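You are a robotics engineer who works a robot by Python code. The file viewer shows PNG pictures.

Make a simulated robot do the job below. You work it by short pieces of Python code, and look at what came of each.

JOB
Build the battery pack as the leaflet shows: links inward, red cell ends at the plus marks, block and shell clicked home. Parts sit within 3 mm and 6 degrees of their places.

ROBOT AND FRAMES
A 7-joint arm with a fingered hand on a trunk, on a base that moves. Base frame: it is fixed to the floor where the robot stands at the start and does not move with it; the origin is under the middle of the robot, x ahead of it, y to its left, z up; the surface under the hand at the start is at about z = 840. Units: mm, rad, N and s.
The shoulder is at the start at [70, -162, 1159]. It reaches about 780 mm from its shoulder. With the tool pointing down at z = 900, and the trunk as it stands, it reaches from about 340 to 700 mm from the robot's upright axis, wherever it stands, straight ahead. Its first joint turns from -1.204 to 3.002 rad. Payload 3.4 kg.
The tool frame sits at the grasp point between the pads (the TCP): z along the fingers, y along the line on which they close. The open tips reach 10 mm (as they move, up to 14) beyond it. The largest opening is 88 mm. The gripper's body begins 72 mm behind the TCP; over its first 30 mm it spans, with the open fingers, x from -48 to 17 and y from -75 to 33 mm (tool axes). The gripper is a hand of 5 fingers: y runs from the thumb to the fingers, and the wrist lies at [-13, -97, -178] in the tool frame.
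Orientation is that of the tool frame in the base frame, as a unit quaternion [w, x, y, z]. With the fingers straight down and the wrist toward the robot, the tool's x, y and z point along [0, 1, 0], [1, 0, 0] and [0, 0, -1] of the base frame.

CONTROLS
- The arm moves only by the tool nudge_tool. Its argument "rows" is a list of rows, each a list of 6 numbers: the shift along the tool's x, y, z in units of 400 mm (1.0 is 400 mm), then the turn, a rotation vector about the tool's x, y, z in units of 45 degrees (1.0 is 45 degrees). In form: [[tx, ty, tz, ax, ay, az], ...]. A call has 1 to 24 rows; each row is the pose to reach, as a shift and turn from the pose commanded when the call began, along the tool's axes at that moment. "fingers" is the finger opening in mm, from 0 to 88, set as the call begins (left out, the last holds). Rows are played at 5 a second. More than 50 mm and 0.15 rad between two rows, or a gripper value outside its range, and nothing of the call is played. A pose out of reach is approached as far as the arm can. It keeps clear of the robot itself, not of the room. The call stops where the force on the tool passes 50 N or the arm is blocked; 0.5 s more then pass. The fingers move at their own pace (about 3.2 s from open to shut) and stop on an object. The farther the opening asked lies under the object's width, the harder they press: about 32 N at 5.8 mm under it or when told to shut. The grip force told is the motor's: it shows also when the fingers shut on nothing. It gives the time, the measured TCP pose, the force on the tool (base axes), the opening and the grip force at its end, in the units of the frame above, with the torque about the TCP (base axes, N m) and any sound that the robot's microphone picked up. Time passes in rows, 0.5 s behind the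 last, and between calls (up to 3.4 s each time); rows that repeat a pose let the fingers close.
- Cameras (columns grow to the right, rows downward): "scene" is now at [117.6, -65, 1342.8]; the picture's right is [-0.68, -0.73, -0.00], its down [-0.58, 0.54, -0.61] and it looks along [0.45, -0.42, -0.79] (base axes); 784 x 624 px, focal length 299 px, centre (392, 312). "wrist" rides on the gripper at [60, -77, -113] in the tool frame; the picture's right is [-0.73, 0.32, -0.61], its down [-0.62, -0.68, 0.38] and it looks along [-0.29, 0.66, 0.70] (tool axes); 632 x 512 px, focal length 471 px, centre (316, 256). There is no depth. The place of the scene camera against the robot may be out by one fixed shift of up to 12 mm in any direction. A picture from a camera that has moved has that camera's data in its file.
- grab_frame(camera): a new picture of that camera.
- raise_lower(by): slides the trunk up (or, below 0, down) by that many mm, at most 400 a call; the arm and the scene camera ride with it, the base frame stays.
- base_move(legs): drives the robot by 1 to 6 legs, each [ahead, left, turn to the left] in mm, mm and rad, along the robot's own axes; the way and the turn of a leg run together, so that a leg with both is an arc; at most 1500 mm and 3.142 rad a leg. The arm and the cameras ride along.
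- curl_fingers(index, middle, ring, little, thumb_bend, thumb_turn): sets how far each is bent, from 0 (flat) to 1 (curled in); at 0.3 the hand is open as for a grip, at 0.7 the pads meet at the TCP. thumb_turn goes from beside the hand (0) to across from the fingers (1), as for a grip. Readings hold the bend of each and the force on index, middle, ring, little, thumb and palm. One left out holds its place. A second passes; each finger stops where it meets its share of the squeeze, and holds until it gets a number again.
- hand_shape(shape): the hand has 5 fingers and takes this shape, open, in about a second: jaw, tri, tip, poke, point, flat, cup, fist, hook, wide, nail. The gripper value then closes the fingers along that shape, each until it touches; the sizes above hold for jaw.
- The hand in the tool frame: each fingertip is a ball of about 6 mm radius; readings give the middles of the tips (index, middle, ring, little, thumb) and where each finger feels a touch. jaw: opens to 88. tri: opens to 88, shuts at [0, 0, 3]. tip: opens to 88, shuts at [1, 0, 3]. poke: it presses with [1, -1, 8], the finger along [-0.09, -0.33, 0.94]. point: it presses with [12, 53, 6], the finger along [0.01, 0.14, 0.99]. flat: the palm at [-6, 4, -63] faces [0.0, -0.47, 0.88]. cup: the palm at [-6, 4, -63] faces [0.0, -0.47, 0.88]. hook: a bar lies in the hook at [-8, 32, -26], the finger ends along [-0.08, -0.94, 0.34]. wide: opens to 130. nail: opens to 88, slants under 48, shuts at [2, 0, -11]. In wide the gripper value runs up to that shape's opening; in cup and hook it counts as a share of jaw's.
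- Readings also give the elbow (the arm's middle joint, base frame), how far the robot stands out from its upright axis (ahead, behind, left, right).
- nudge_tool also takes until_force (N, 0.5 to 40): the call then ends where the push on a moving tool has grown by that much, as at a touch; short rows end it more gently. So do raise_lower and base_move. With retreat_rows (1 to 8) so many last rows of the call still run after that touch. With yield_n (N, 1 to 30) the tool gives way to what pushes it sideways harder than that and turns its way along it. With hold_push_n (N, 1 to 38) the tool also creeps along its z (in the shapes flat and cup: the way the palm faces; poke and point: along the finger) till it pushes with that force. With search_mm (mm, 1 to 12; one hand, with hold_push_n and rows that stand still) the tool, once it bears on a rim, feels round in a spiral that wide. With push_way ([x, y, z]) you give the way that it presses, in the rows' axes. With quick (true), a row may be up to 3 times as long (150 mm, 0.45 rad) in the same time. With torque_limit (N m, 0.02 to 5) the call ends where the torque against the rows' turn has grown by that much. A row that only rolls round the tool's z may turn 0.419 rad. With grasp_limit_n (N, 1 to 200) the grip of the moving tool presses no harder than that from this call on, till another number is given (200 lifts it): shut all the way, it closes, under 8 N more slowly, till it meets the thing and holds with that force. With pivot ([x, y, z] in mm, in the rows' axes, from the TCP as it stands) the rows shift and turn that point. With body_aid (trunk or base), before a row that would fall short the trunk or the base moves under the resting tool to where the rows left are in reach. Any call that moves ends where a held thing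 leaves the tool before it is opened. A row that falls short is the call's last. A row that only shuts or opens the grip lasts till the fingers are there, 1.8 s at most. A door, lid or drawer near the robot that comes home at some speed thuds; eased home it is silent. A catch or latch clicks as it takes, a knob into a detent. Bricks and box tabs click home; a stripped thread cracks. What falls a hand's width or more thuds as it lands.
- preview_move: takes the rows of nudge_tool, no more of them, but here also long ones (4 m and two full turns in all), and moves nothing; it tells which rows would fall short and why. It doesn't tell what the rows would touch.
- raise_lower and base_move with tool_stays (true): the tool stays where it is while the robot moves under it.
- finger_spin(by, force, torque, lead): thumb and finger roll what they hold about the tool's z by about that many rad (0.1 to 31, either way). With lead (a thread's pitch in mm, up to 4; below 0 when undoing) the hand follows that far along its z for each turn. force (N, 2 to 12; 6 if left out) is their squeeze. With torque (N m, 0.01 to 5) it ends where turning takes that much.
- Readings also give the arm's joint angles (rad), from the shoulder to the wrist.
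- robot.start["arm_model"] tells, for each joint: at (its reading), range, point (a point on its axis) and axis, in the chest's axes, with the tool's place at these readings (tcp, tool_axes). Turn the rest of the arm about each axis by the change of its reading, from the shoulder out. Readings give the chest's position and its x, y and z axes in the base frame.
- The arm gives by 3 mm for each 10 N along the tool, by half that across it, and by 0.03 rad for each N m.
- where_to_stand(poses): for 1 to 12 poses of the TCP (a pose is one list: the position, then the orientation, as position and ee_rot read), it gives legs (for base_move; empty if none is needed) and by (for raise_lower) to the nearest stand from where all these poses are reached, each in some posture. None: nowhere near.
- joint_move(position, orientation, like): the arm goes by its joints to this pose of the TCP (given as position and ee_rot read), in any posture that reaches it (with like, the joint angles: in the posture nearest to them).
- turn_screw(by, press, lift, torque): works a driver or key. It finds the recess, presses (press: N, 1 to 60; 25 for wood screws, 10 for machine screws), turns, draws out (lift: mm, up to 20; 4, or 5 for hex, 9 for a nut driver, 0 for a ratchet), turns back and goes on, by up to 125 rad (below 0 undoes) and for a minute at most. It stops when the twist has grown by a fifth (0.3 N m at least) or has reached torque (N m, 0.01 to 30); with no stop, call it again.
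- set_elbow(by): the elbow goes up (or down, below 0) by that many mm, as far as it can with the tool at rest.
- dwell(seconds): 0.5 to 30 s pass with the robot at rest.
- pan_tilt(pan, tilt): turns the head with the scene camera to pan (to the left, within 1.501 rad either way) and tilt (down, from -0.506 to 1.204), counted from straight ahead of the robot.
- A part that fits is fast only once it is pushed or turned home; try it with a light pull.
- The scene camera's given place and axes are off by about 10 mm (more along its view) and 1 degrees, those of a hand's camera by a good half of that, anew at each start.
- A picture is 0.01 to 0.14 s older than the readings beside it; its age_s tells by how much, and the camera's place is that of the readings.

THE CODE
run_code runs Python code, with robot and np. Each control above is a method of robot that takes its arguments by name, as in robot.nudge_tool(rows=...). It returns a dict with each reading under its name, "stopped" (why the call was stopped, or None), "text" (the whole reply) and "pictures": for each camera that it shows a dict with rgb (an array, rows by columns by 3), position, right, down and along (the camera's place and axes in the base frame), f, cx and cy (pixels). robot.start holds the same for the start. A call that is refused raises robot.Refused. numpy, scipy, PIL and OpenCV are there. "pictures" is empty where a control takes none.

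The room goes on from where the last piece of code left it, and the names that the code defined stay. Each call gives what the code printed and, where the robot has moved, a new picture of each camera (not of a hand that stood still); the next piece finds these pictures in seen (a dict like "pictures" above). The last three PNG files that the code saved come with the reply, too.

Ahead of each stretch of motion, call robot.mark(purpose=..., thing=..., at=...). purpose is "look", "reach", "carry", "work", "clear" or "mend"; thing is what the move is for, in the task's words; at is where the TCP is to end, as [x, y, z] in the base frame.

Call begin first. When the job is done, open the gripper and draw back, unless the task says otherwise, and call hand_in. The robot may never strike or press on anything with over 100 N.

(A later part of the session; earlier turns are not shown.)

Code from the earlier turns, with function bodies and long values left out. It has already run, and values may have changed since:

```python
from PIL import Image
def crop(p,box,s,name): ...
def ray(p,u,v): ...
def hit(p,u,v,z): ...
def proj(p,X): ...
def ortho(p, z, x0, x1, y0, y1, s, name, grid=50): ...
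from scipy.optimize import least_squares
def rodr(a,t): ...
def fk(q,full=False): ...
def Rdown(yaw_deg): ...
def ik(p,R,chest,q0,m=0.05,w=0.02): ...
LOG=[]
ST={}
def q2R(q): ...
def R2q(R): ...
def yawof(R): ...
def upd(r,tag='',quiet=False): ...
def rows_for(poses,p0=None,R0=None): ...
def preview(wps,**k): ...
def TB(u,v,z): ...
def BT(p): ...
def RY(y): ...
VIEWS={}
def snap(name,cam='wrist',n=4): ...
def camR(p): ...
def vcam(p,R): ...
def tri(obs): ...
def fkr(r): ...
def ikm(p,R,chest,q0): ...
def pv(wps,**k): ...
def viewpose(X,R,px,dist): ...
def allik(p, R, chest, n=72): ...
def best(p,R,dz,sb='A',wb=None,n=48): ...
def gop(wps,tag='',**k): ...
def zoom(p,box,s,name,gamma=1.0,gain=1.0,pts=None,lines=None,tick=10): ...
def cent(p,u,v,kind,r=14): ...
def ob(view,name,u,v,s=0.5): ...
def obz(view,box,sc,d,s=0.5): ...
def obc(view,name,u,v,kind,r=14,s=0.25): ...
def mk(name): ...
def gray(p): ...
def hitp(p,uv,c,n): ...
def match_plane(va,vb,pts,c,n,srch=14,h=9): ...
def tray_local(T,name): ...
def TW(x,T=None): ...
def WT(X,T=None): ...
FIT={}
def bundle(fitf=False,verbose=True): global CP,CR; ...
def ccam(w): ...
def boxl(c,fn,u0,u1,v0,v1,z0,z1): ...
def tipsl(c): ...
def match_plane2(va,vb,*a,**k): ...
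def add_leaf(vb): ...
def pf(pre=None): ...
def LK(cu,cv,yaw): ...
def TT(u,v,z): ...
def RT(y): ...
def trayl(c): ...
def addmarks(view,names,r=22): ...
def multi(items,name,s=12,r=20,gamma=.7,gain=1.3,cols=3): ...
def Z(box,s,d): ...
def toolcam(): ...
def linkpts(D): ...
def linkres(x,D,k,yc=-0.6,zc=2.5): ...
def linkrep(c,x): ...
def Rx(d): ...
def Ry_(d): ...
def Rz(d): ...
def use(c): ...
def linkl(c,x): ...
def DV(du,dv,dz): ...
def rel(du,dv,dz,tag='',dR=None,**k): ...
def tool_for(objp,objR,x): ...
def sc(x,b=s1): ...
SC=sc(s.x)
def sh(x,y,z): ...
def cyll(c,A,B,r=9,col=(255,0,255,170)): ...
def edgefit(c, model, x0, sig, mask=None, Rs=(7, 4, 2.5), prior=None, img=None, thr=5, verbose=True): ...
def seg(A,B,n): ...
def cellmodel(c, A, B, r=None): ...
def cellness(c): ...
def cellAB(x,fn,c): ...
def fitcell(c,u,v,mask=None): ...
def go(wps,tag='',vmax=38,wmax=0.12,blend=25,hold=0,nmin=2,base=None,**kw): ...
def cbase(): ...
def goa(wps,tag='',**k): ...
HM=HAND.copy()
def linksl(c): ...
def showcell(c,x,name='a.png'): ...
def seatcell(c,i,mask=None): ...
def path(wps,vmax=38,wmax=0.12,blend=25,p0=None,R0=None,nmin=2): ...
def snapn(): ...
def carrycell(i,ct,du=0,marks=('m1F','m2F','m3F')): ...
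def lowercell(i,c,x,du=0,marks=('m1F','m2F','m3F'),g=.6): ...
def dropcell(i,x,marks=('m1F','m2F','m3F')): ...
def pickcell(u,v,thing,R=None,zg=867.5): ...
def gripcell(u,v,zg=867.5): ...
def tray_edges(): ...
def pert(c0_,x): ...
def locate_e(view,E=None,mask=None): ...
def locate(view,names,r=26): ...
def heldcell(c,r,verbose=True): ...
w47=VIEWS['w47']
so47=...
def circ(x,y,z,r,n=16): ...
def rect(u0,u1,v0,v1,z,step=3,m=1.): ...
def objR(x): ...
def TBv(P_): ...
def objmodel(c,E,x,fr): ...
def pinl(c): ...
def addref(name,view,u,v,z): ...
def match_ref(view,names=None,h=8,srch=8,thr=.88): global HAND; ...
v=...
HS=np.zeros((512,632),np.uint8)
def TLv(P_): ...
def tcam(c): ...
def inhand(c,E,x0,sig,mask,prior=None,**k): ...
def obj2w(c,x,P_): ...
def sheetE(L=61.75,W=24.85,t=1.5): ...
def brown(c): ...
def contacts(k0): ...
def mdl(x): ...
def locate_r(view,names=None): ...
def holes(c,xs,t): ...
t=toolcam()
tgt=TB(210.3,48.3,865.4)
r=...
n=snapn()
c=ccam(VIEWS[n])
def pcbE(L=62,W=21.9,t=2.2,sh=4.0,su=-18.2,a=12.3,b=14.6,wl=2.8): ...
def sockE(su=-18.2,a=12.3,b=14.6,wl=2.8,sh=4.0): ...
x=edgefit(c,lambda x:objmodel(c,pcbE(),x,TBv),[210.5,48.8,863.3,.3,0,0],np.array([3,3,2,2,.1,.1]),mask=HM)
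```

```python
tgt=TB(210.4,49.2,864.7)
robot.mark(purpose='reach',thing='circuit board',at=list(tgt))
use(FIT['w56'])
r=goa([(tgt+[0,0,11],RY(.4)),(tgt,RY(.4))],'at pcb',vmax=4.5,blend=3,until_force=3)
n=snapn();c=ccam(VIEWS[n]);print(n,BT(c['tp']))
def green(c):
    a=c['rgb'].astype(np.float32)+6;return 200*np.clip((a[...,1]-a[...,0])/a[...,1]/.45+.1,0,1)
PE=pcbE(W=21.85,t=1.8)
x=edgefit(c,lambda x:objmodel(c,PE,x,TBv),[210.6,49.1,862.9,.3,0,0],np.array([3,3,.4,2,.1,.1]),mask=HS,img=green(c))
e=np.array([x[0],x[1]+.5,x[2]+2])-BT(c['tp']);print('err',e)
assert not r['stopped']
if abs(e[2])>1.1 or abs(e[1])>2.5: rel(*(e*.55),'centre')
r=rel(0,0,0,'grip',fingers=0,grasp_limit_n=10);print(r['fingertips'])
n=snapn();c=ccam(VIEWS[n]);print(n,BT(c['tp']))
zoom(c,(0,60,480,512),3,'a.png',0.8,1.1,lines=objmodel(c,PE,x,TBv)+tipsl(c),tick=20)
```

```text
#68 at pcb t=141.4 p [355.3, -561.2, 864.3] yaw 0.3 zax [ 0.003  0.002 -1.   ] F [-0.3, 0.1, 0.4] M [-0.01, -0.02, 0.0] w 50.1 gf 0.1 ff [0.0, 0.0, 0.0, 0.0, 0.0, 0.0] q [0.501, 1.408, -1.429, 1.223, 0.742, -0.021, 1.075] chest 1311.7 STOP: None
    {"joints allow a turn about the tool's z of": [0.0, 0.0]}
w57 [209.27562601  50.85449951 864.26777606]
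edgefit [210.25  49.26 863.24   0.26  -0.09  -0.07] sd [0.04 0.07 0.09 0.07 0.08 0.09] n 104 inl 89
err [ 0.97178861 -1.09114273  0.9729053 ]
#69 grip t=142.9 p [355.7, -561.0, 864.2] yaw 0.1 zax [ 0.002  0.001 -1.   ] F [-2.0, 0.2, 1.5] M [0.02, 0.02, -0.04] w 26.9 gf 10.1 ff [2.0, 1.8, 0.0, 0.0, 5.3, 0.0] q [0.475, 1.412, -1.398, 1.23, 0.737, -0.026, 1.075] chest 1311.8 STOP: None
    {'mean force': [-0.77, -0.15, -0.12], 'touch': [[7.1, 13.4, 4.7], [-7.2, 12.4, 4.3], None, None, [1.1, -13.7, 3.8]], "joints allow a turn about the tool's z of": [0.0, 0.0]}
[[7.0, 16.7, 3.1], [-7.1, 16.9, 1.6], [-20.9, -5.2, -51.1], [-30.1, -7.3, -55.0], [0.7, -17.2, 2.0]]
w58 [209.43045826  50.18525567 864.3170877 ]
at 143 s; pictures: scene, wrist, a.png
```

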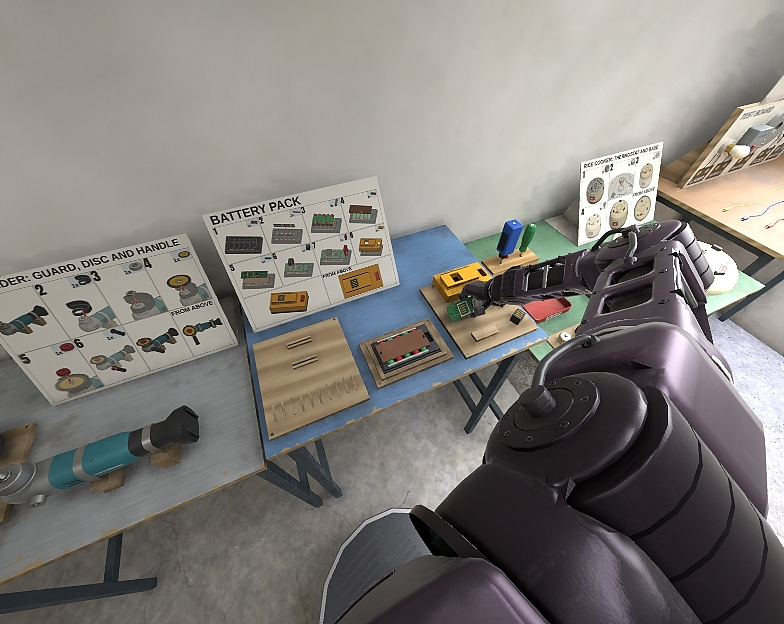

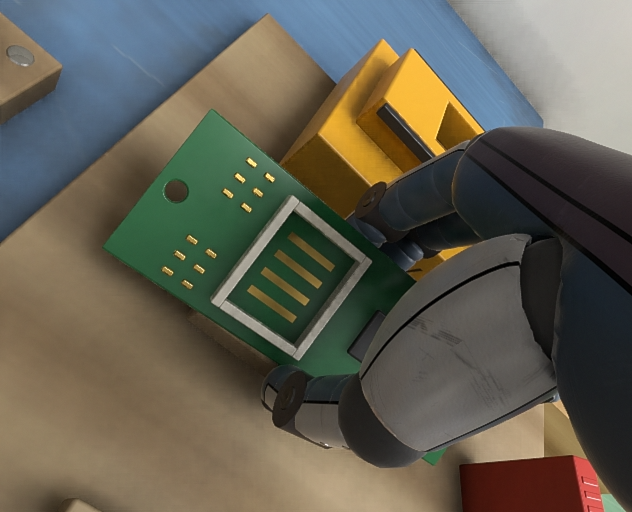

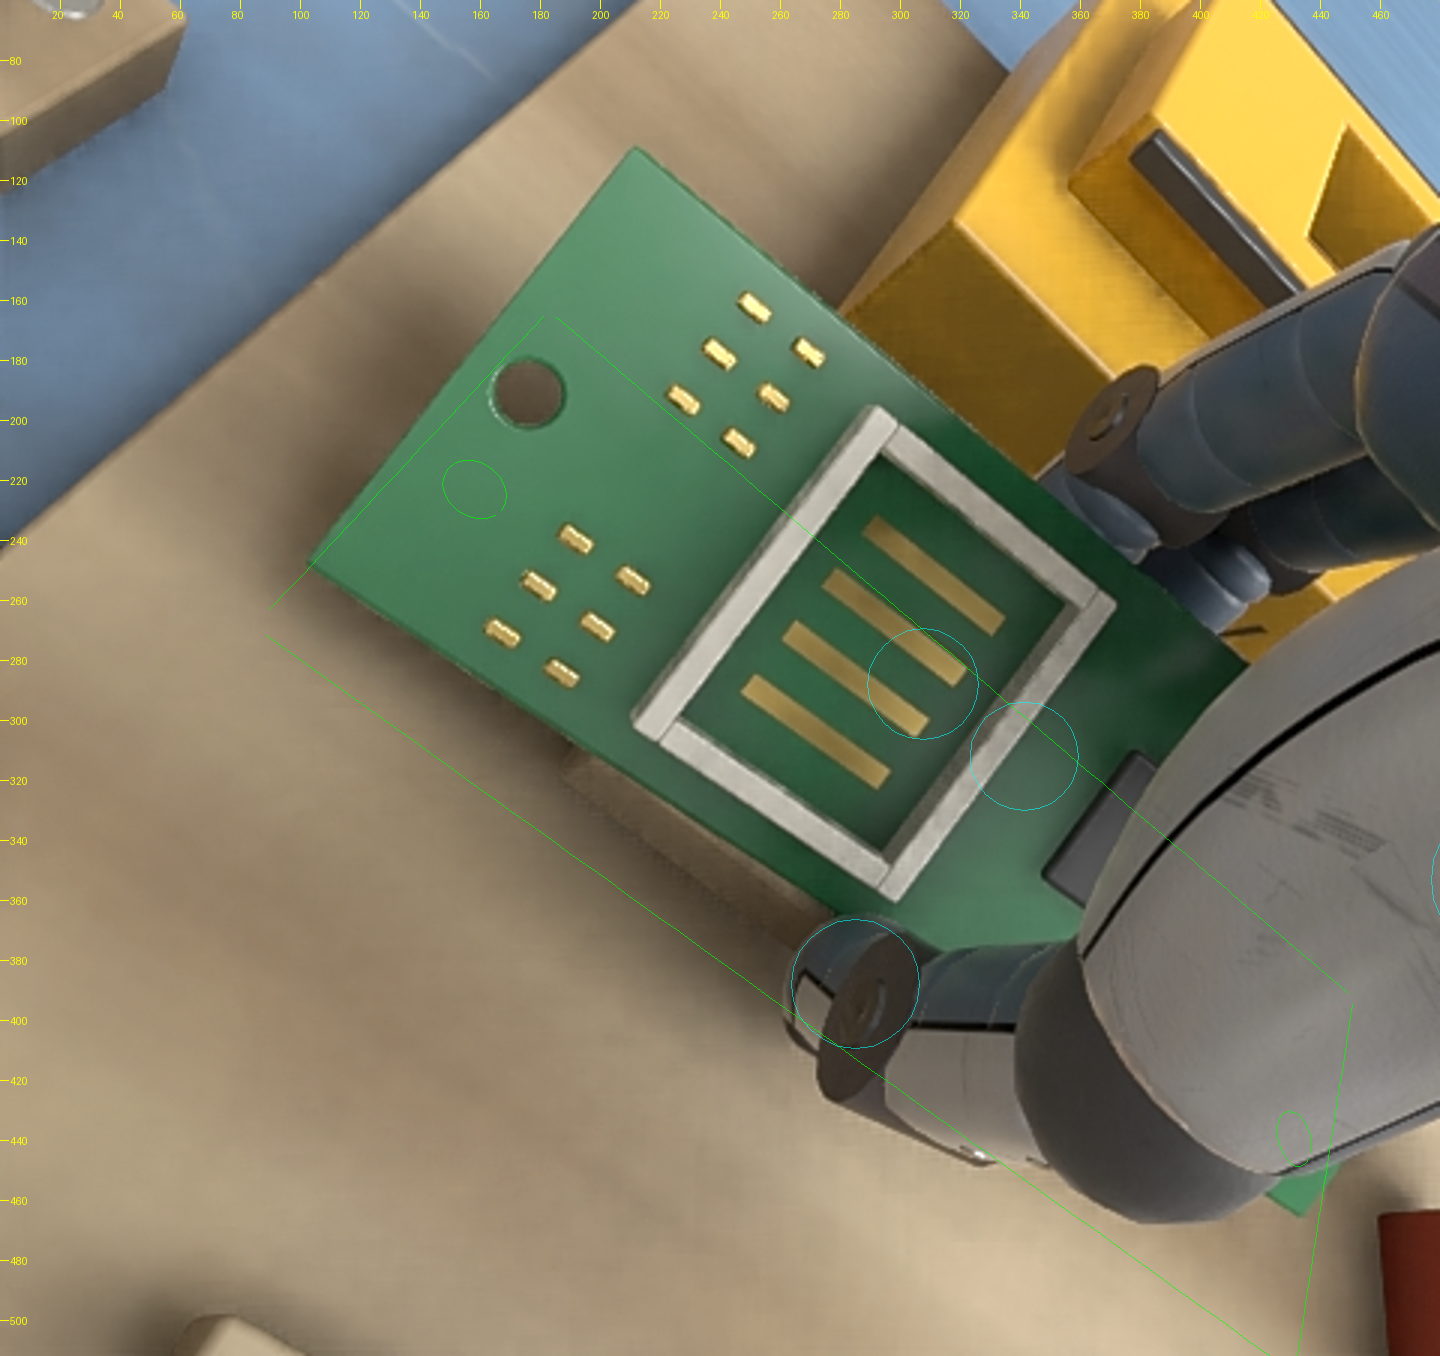

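```python
n=snapn();c=ccam(VIEWS[n]);t=tcam(c)
k=Z((0,60),3,dict(NL=(306,562),FL=(636,145),hL=(527,394),NR=(1299,1216),oFL=(876,404),oFR=(1117,604),oNR=(895,902),oNL=(636,722)))
PM=dict(NL=(-62,-21.85,0),FL=(-62,21.85,0),hL=(-56.25,0,0),NR=(62,-21.85,0),FR=(62,21.85,0),hR=(56.25,0,0),oFL=(-33.2,17.4,4.6),oFR=(-3.2,17.4,4.6),oNR=(-3.2,-17.4,4.6),oNL=(-33.2,-17.4,4.6))
def pnp(t,k,M,x0,fr):
    X=np.array([M[a] for a in k]);uv=np.array(list(k.values()))
    s=least_squares(lambda x:(proj(t,fr(x[:3]+X@objR(x).T))-uv).ravel(),x0);print('pnp',s.x.round(2),np.abs(s.fun).max().round(2));return s.x
xp=pnp(t,k,PM,[0,5,10,0,0,35],TLv)
for nm,q in dict(nearTop=(0,-21.85,0),nearBot=(0,-21.85,-1.8),farTop=(0,21.85,0),farBot=(0,21.85,-1.8),c=(0,0,-.9)).items(): print(nm,TLv(xp[:3]+objR(xp)@q).round(1),BT(obj2w(c,xp,q)).round(1))
print(LOG[68]['r']['fingertips'])
zoom(c,(160,280,360,470),7,'a.png',0.6,1.4,lines=tipsl(c))
s6=snap('s6','scene',6);zoom(s6,(410,255,550,365),10,'b.png')
zoom(VIEWS['w57'],(60,130,480,512),3.3,'c.png',.8,1.1)
```

```text
pnp [-1.08  5.63 10.81  4.11  0.22 38.12] 1.26
nearTop [ -0.1 -11.5   2.7] [209.6  38.7 861.6]
nearBot [ -0.  -10.4   4.1] [209.5  39.8 860.2]
farTop [  2.3  22.8 -24.3] [207.1  72.9 888.7]
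farBot [  2.3  23.9 -22.9] [207.1  74.  887.3]
c [  1.1   6.2 -10.1] [208.3  56.3 874.4]
[[7.8, 30.7, 3.4], [-7.2, 30.8, 3.2], [-20.9, -6.1, -47.5], [-31.9, -7.8, -52.2], [-0.4, -32.2, 1.5]]
at 143 s; pictures: a.png, b.png, c.png
```

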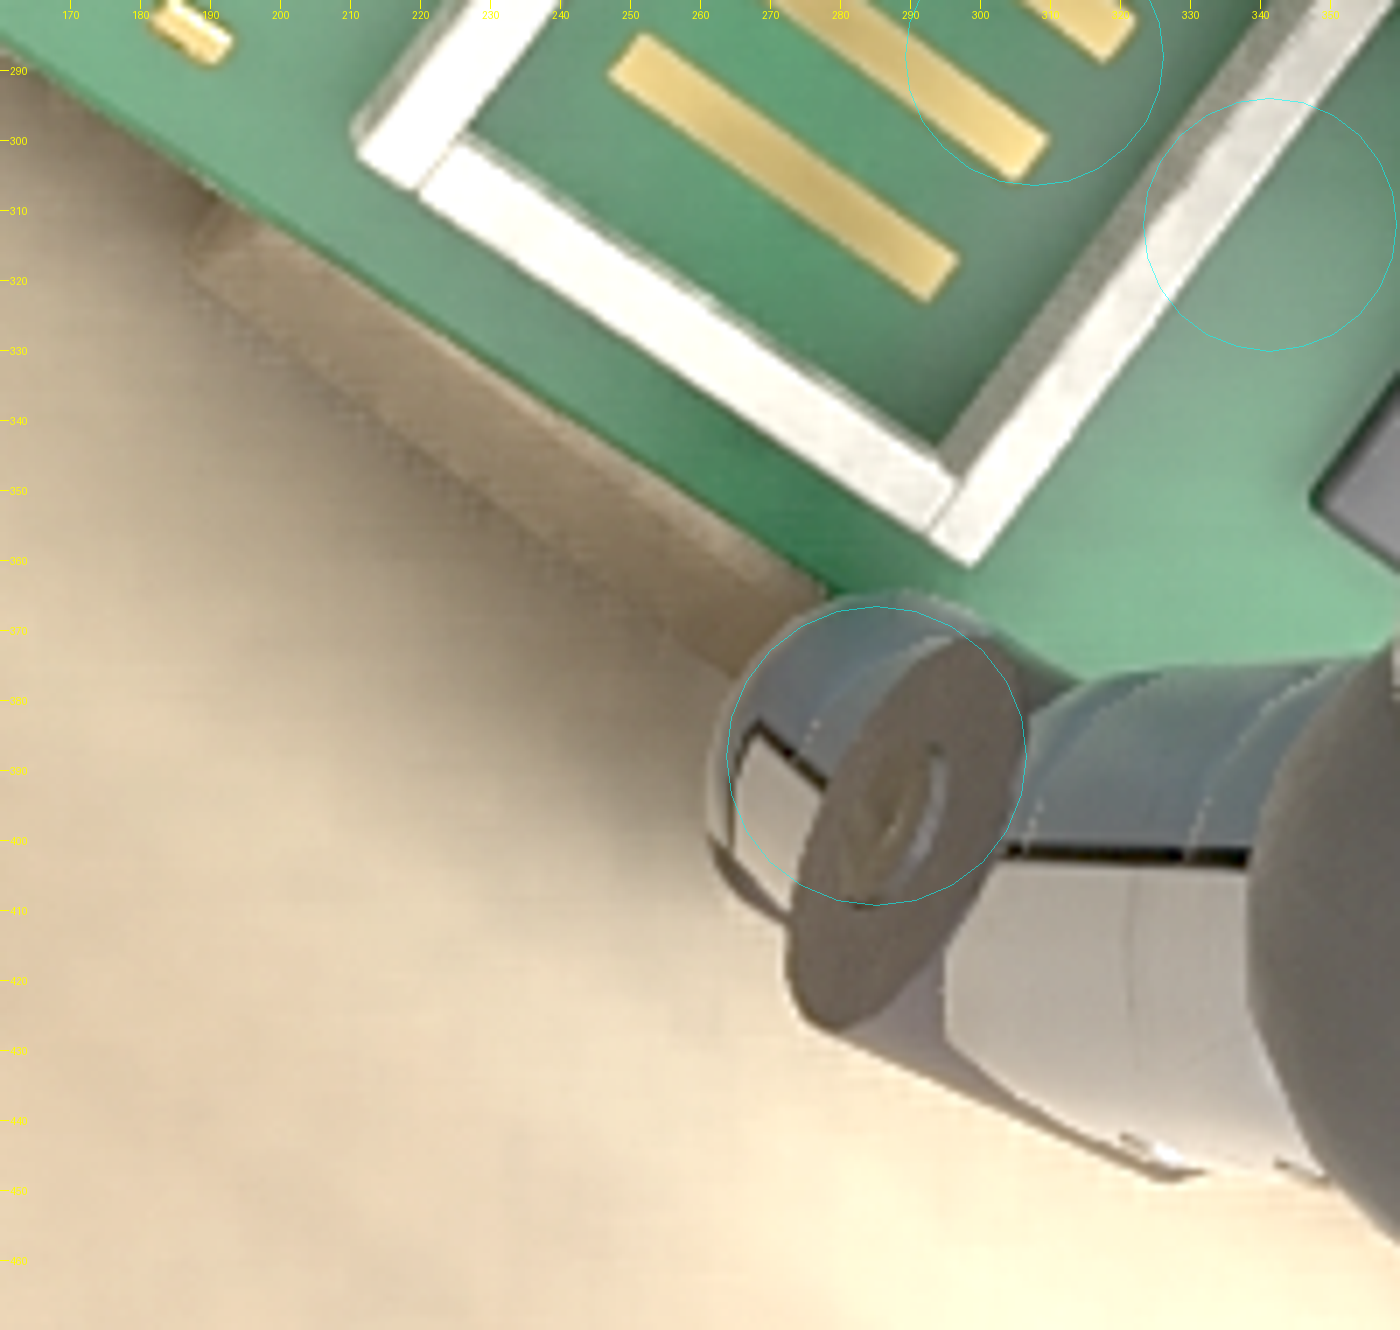

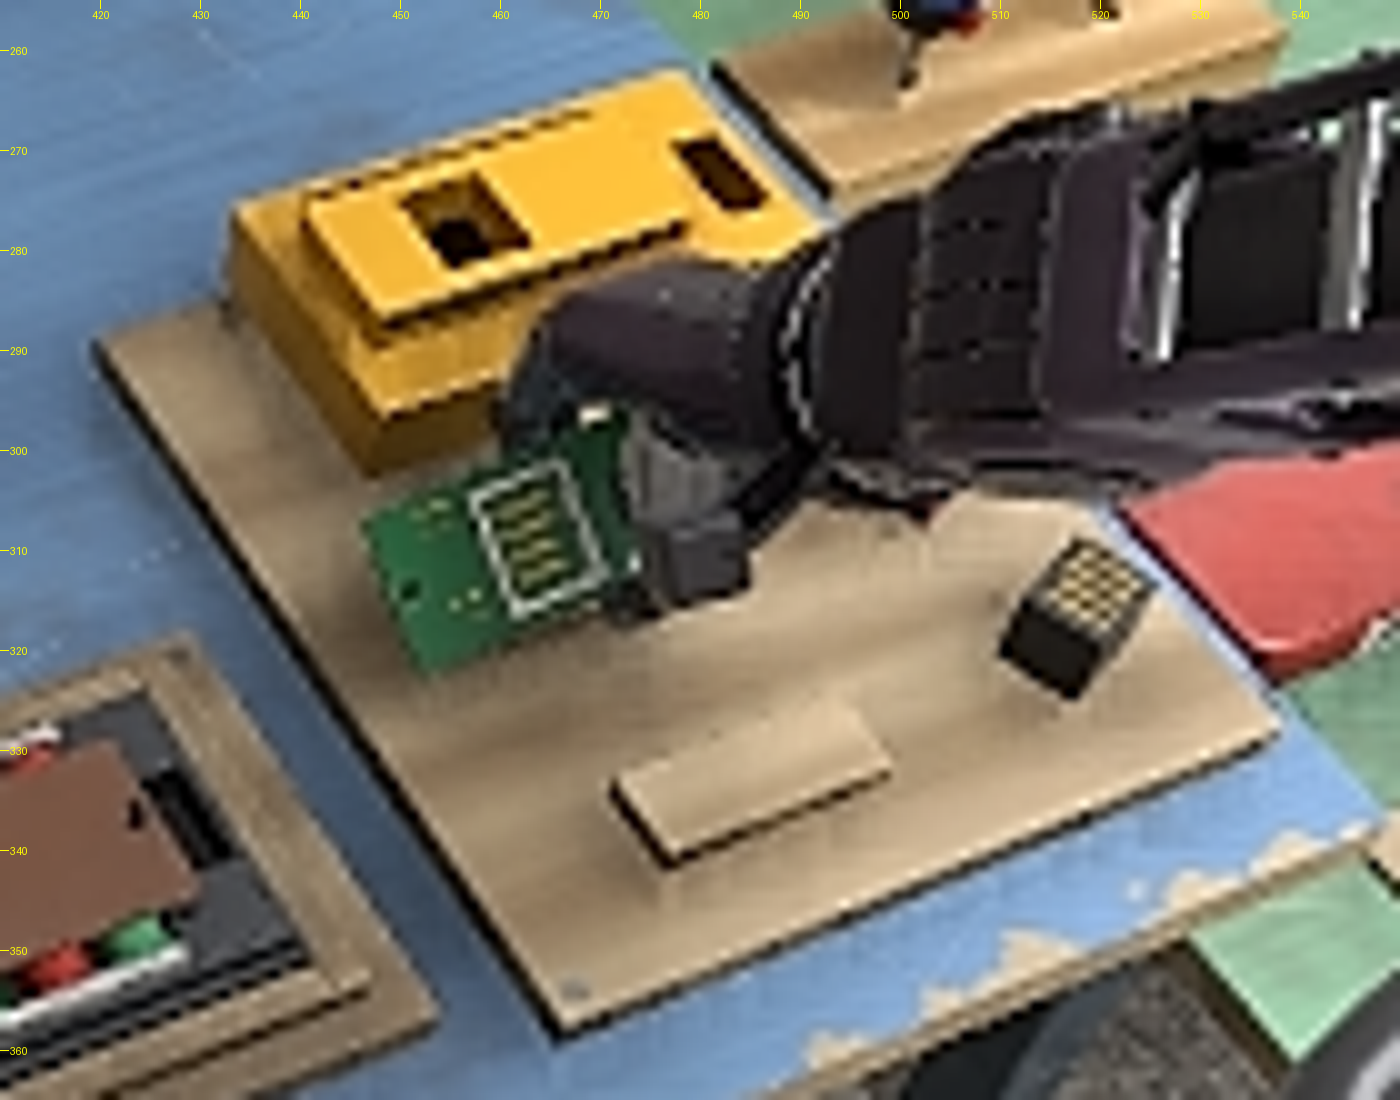

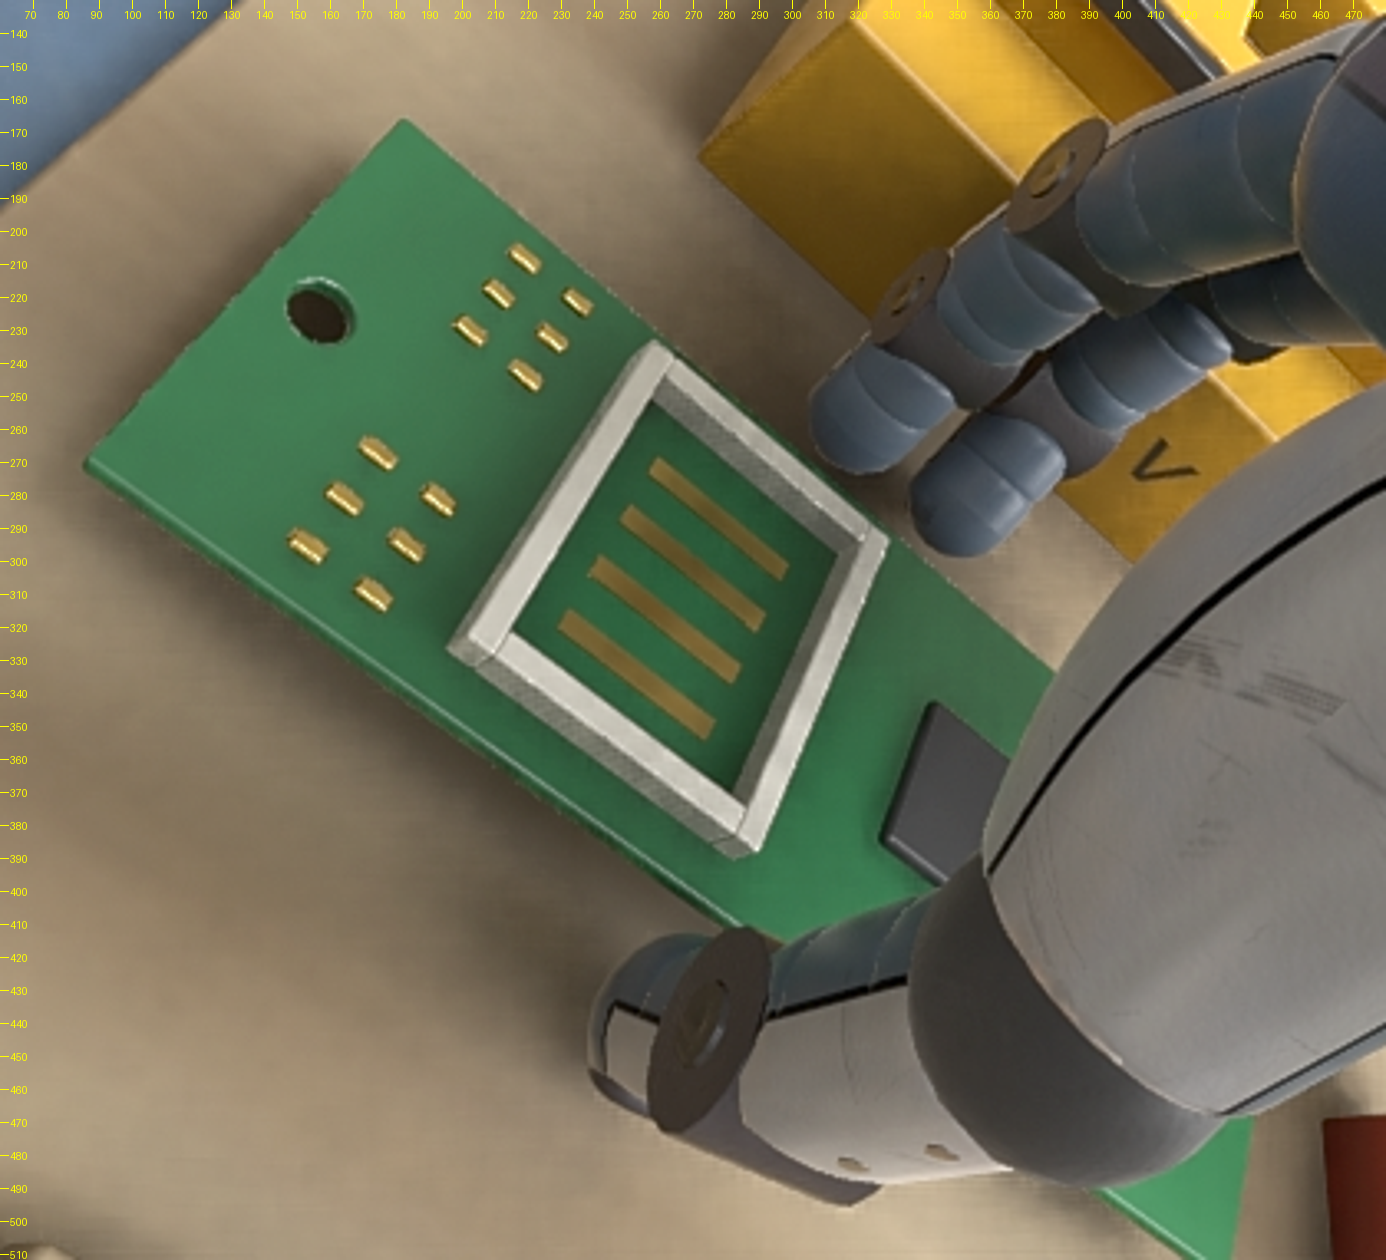

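```python
robot.mark(purpose='mend',thing='circuit board back flat on its stand',at=list(ST['p']))
r=rel(0,0,0,'ease open',fingers=47);print(r['fingertips'])
n=snapn();c=ccam(VIEWS[n]);print(n,BT(c['tp']))
zoom(c,(0,60,480,512),3,'a.png',0.8,1.1,tick=20)
```

```text
#70 ease open t=144.2 p [355.4, -560.6, 865.2] yaw 0.3 zax [ 0.003  0.002 -1.   ] F [0.0, 0.1, 0.6] M [0.01, -0.01, -0.04] w 46.3 gf 0.2 ff [0.1, 0.0, 0.0, 0.1, 0.0, 0.0] q [0.473, 1.41, -1.396, 1.23, 0.735, -0.026, 1.077] chest 1311.3 STOP: None
    {'mean force': [-0.46, -0.03, 0.64], "joints allow a turn about the tool's z of": [0.0, 0.0]}
[[7.0, 29.1, 3.3], [-7.1, 29.9, 3.0], [-21.4, -6.2, -46.6], [-31.2, -7.0, -52.5], [-1.2, -30.1, 2.2]]
w60 [208.78930851  49.84401564 864.62552372]
at 144 s; pictures: scene, wrist, a.png
```

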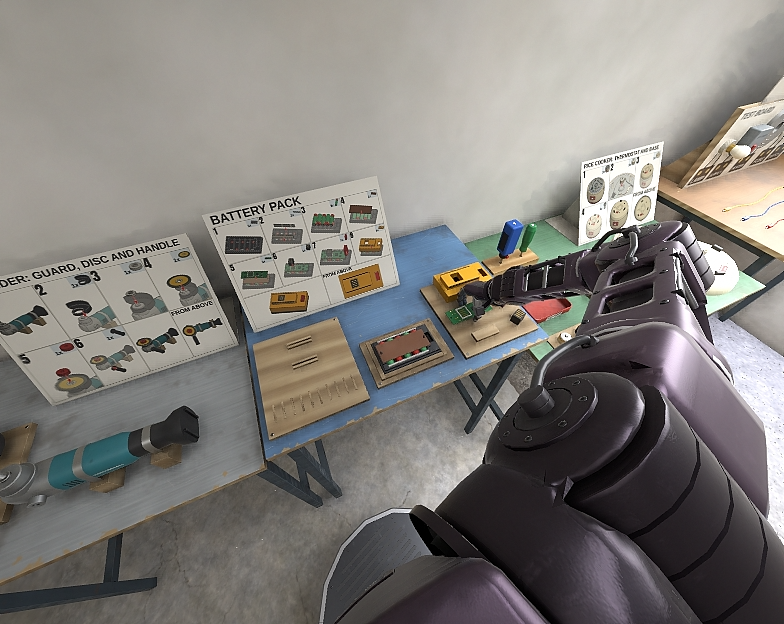

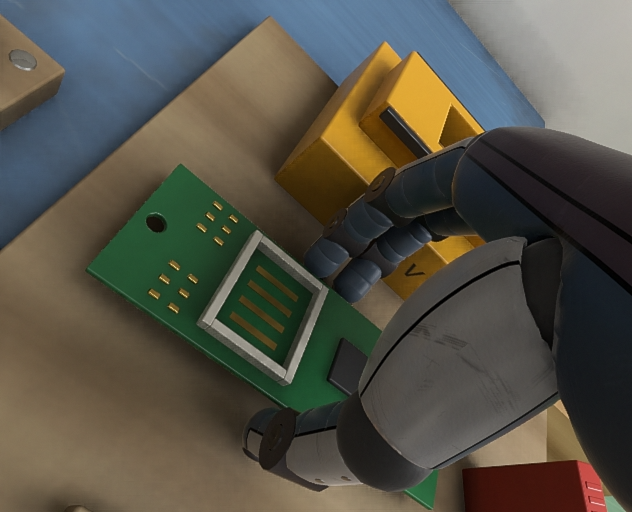

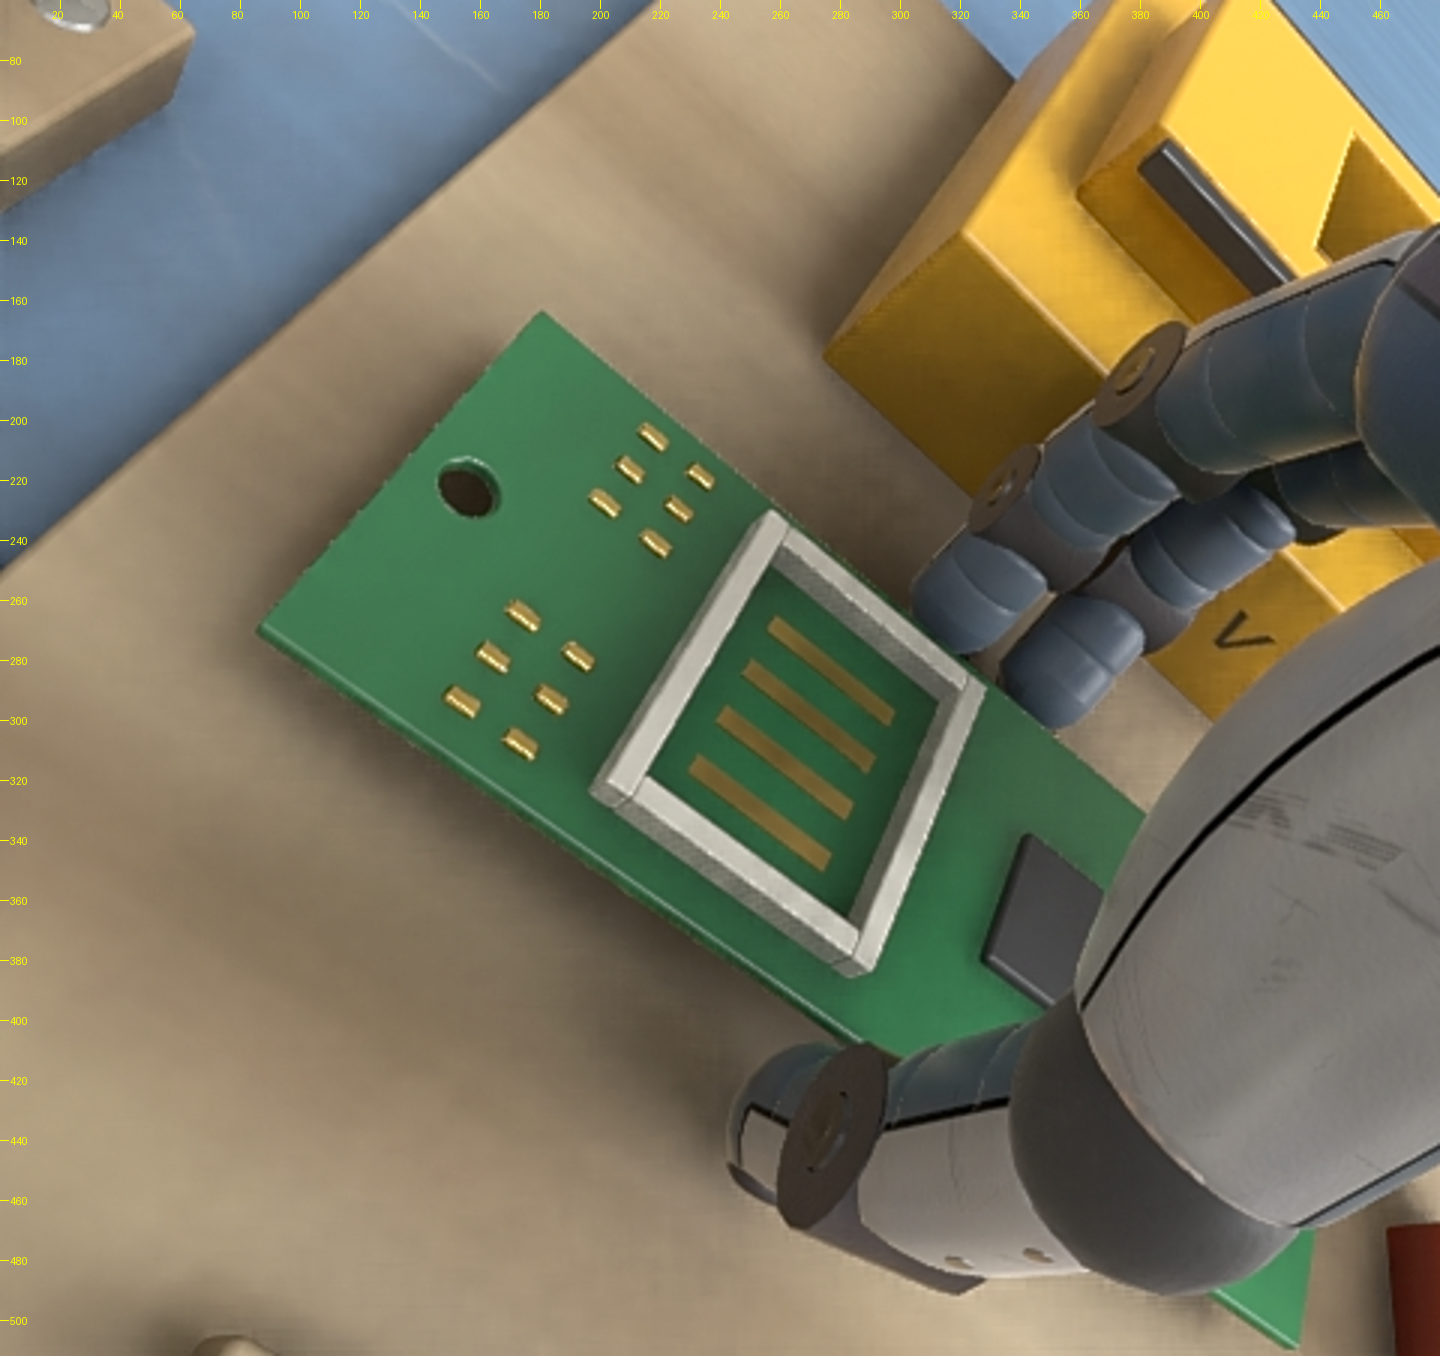

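```python
HS2=HS.copy()
PE=pcbE(W=21.85,t=2.0)
def pcb_in(c,x0,sig=(3,3,1,2,.3,.5)):
    return inhand(c,PE,x0,sig,HS2,img=green(c))
xp=pcb_in(c,[1.5,-.5,-1.5,0,0,0])
robot.mark(purpose='mend',thing='new grip on the circuit board',at=list(ST['p']+DV(.5,-1,.8)))
r=go([(ST['p']+DV(0.6,xp[1]*.6-0.4,0.7),ST['R']@Rx(-2))],'level',nmin=2)
n=snapn();c=ccam(VIEWS[n]);print(n,BT(c['tp']),r['fingertips'])
xp=pcb_in(c,[1,.5,-2.3,0,0,-2])
for q in [(0,21.85,0),(0,21.85,-2),(0,-21.85,0),(0,-21.85,-2)]: print(q,TLv(xp[:3]+objR(xp)@q).round(1))
zoom(c,(60,130,480,512),3.3,'a.png',0.8,1.1,lines=objmodel(tcam(c),PE,xp,TLv),tick=20)
```

```text
edgefit [ 0.51 -0.15 -1.24  1.05 -0.22 -0.48] sd [0.04 0.1  0.14 0.1  0.19 0.23] n 102 inl 89
#71 level t=145.1 p [353.9, -561.1, 865.6] yaw 0.3 zax [ 0.033 -0.011 -0.999] F [-0.2, 0.7, -0.1] M [0.01, 0.01, 0.02] w 46.3 gf 0.0 ff [0.1, 0.0, 0.0, 0.1, 0.0, 0.0] q [0.14, 1.4, -1.005, 1.246, 0.623, -0.044, 1.11] chest 1311.3 STOP: None
    {"joints allow a turn about the tool's z of": [0.0, 0.0]}
w61 [210.19888414  48.47972073 865.36113916] [[7.0, 29.1, 3.3], [-7.1, 29.9, 3.0], [-21.4, -6.2, -46.6], [-30.3, -6.8, -52.2], [-1.2, -30.1, 2.2]]
edgefit [-0.97  0.79 -2.58  1.02  0.1  -2.31] sd [0.05 0.11 0.15 0.12 0.21 0.22] n 90 inl 83
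(0, 21.85, 0) [ 1.4 22.6  3.5]
(0, 21.85, -2) [ 1.4 22.5  5.5]
(0, -21.85, 0) [  0.6 -21.    1.7]
(0, -21.85, -2) [  0.6 -21.1   3.7]
at 145 s; pictures: scene, wrist, a.png
```

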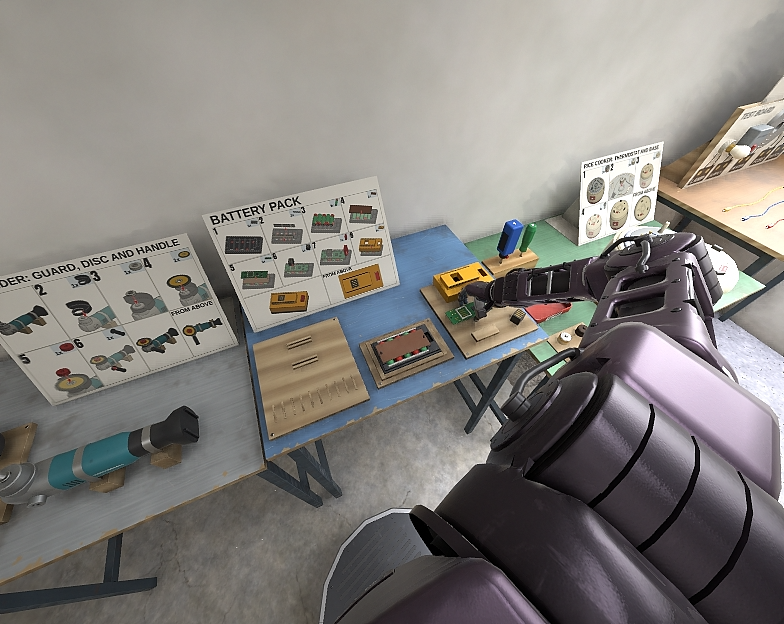

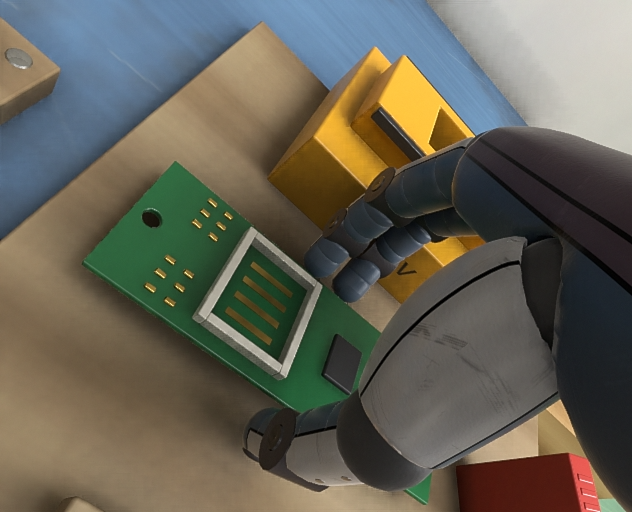

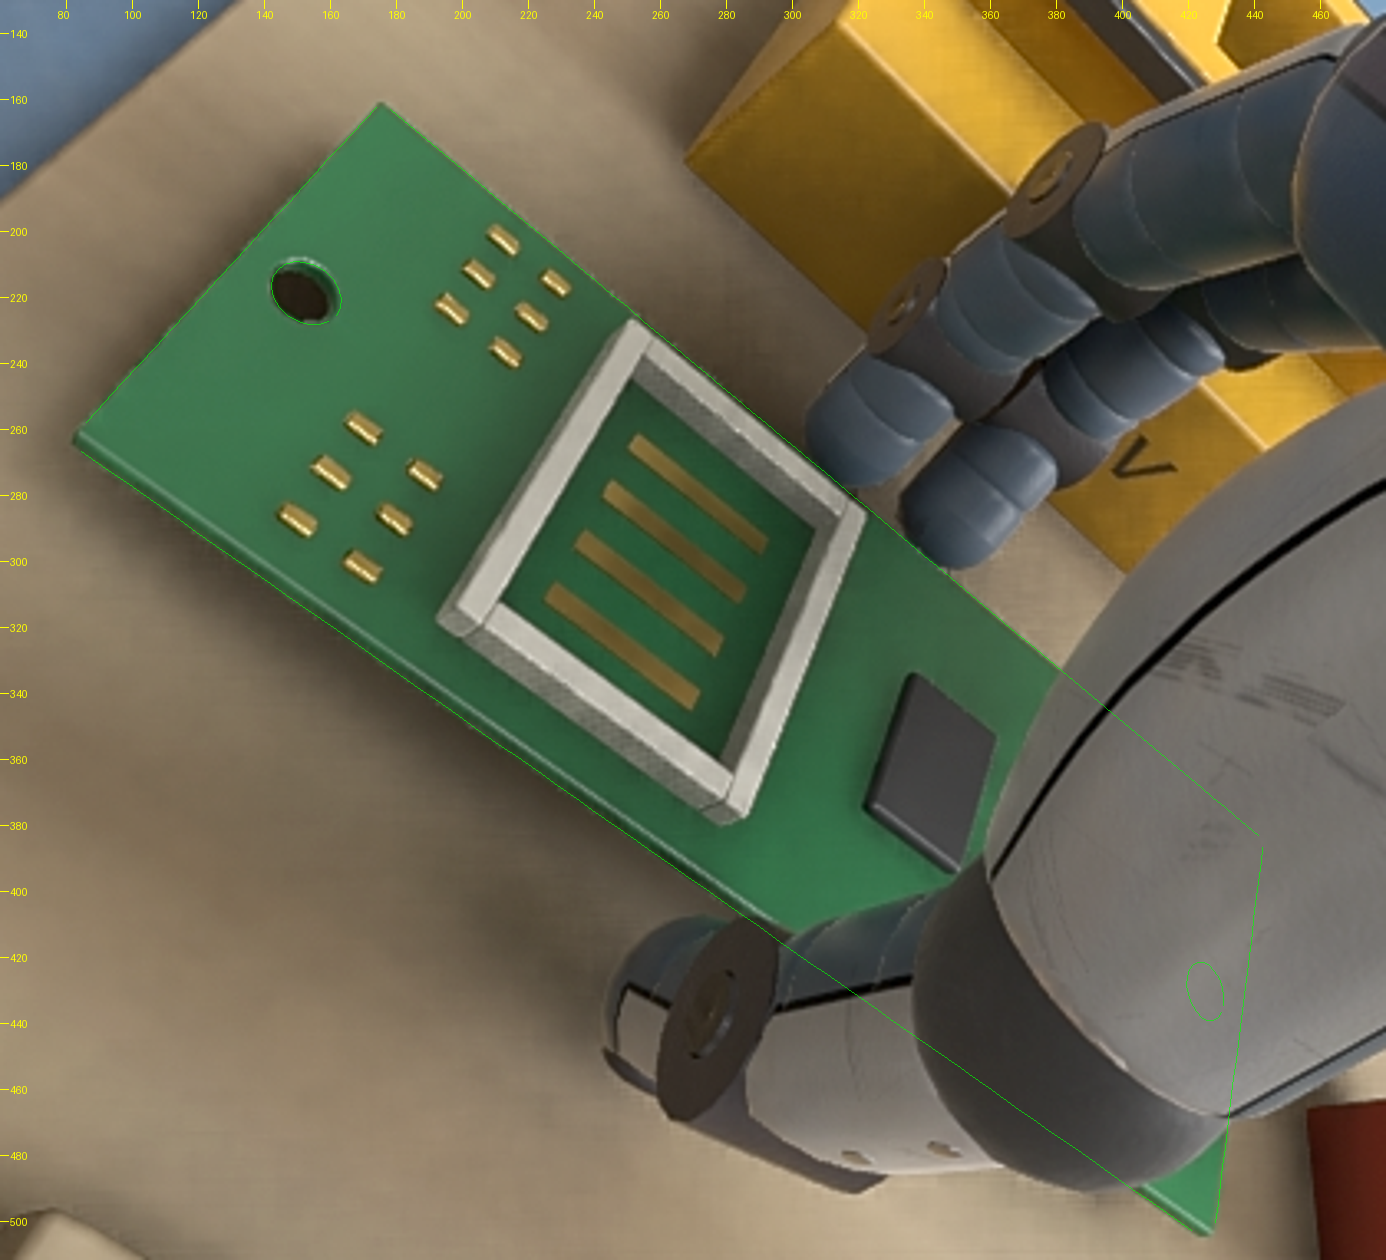

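```python
import inspect,time
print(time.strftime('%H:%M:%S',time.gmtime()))
print(ST['p'],BT(ST['p']))
print(ST['r']['text'] if 'text' in ST['r'] else ST['r'].keys())
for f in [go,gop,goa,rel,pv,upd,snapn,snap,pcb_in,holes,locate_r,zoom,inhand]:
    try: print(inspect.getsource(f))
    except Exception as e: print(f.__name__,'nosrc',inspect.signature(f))
v=snapn(); c=ccam(v); print(v)
from PIL import Image
Image.fromarray(c['rgb']).resize((1264,1024)).save('a.png')
```

```text
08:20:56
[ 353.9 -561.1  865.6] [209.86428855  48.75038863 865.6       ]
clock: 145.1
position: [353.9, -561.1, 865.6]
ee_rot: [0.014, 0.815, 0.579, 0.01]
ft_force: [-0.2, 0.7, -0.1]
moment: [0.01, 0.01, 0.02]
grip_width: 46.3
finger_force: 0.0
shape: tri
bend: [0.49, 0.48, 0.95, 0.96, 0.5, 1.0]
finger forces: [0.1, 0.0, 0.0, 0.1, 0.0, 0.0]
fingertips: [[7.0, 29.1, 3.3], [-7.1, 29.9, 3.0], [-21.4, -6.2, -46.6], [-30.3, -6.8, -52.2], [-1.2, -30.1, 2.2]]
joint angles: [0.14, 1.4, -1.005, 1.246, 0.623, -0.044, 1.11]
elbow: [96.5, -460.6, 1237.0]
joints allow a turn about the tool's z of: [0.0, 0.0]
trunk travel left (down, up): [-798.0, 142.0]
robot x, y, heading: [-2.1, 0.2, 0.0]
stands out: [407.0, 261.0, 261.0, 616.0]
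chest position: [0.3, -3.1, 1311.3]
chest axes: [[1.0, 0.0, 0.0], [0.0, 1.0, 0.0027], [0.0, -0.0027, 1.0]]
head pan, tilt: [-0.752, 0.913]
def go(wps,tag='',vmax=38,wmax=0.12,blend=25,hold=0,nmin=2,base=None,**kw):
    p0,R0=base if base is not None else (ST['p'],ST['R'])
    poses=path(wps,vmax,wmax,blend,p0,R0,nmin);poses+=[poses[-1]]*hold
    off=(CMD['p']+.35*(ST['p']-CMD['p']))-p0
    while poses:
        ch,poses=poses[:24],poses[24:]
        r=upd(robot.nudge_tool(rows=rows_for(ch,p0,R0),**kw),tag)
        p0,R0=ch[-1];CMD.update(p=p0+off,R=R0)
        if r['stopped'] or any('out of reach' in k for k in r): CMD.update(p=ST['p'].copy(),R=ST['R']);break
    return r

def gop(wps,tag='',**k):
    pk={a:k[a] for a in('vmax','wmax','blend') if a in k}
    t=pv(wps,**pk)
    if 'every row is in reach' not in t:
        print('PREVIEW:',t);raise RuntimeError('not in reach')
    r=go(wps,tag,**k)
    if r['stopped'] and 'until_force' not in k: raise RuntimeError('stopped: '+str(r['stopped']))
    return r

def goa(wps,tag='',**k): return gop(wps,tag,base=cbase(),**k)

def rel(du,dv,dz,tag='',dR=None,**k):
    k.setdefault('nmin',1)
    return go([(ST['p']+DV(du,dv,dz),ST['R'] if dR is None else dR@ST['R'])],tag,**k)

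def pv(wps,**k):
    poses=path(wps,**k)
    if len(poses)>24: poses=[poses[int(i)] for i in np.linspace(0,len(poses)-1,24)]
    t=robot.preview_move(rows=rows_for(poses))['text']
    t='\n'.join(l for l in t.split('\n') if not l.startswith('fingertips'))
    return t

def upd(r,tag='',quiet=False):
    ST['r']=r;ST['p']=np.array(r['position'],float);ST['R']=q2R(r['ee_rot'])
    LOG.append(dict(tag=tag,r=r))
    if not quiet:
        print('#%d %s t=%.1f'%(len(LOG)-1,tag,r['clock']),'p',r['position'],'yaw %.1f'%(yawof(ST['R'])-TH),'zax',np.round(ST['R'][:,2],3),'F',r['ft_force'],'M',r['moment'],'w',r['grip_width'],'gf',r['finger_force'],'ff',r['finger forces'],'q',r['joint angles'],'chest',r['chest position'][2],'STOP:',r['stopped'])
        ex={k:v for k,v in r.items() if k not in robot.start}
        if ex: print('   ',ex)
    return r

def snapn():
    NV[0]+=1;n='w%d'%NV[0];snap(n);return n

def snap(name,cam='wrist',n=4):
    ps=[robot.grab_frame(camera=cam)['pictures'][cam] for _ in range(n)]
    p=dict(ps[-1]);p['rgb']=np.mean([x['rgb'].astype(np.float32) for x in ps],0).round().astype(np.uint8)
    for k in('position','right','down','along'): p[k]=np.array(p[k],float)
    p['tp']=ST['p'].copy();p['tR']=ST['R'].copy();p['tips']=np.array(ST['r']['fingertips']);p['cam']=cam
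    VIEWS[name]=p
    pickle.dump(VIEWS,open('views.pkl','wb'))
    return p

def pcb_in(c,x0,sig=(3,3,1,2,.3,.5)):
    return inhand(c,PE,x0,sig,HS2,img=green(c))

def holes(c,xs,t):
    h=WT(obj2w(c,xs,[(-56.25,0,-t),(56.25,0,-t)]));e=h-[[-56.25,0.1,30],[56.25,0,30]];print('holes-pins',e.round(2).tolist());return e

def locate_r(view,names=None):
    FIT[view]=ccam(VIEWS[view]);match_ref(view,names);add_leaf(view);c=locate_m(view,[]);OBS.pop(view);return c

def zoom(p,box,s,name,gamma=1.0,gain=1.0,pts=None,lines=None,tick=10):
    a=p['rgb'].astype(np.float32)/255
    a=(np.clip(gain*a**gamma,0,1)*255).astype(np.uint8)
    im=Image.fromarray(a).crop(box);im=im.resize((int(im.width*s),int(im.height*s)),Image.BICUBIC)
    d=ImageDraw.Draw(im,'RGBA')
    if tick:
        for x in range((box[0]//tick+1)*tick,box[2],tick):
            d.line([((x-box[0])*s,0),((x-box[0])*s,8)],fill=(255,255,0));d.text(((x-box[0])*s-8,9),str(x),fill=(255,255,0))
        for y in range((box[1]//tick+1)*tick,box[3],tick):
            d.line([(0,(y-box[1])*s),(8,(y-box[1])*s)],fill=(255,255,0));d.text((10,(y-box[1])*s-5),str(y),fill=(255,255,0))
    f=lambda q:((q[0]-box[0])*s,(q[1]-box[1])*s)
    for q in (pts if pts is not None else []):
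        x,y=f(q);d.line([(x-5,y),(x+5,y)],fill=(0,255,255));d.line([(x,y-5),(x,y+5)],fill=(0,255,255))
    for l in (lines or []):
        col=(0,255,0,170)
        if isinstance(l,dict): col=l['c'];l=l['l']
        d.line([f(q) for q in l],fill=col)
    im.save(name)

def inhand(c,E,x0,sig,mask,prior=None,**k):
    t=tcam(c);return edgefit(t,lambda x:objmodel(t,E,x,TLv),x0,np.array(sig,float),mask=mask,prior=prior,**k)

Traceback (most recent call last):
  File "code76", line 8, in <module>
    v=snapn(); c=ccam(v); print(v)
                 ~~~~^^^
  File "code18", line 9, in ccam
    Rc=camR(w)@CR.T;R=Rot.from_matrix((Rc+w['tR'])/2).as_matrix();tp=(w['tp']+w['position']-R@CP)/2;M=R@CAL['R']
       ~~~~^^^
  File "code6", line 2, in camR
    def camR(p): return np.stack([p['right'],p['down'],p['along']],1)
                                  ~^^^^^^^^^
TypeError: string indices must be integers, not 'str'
at 145 s; pictures: none, as the robot has not moved
```

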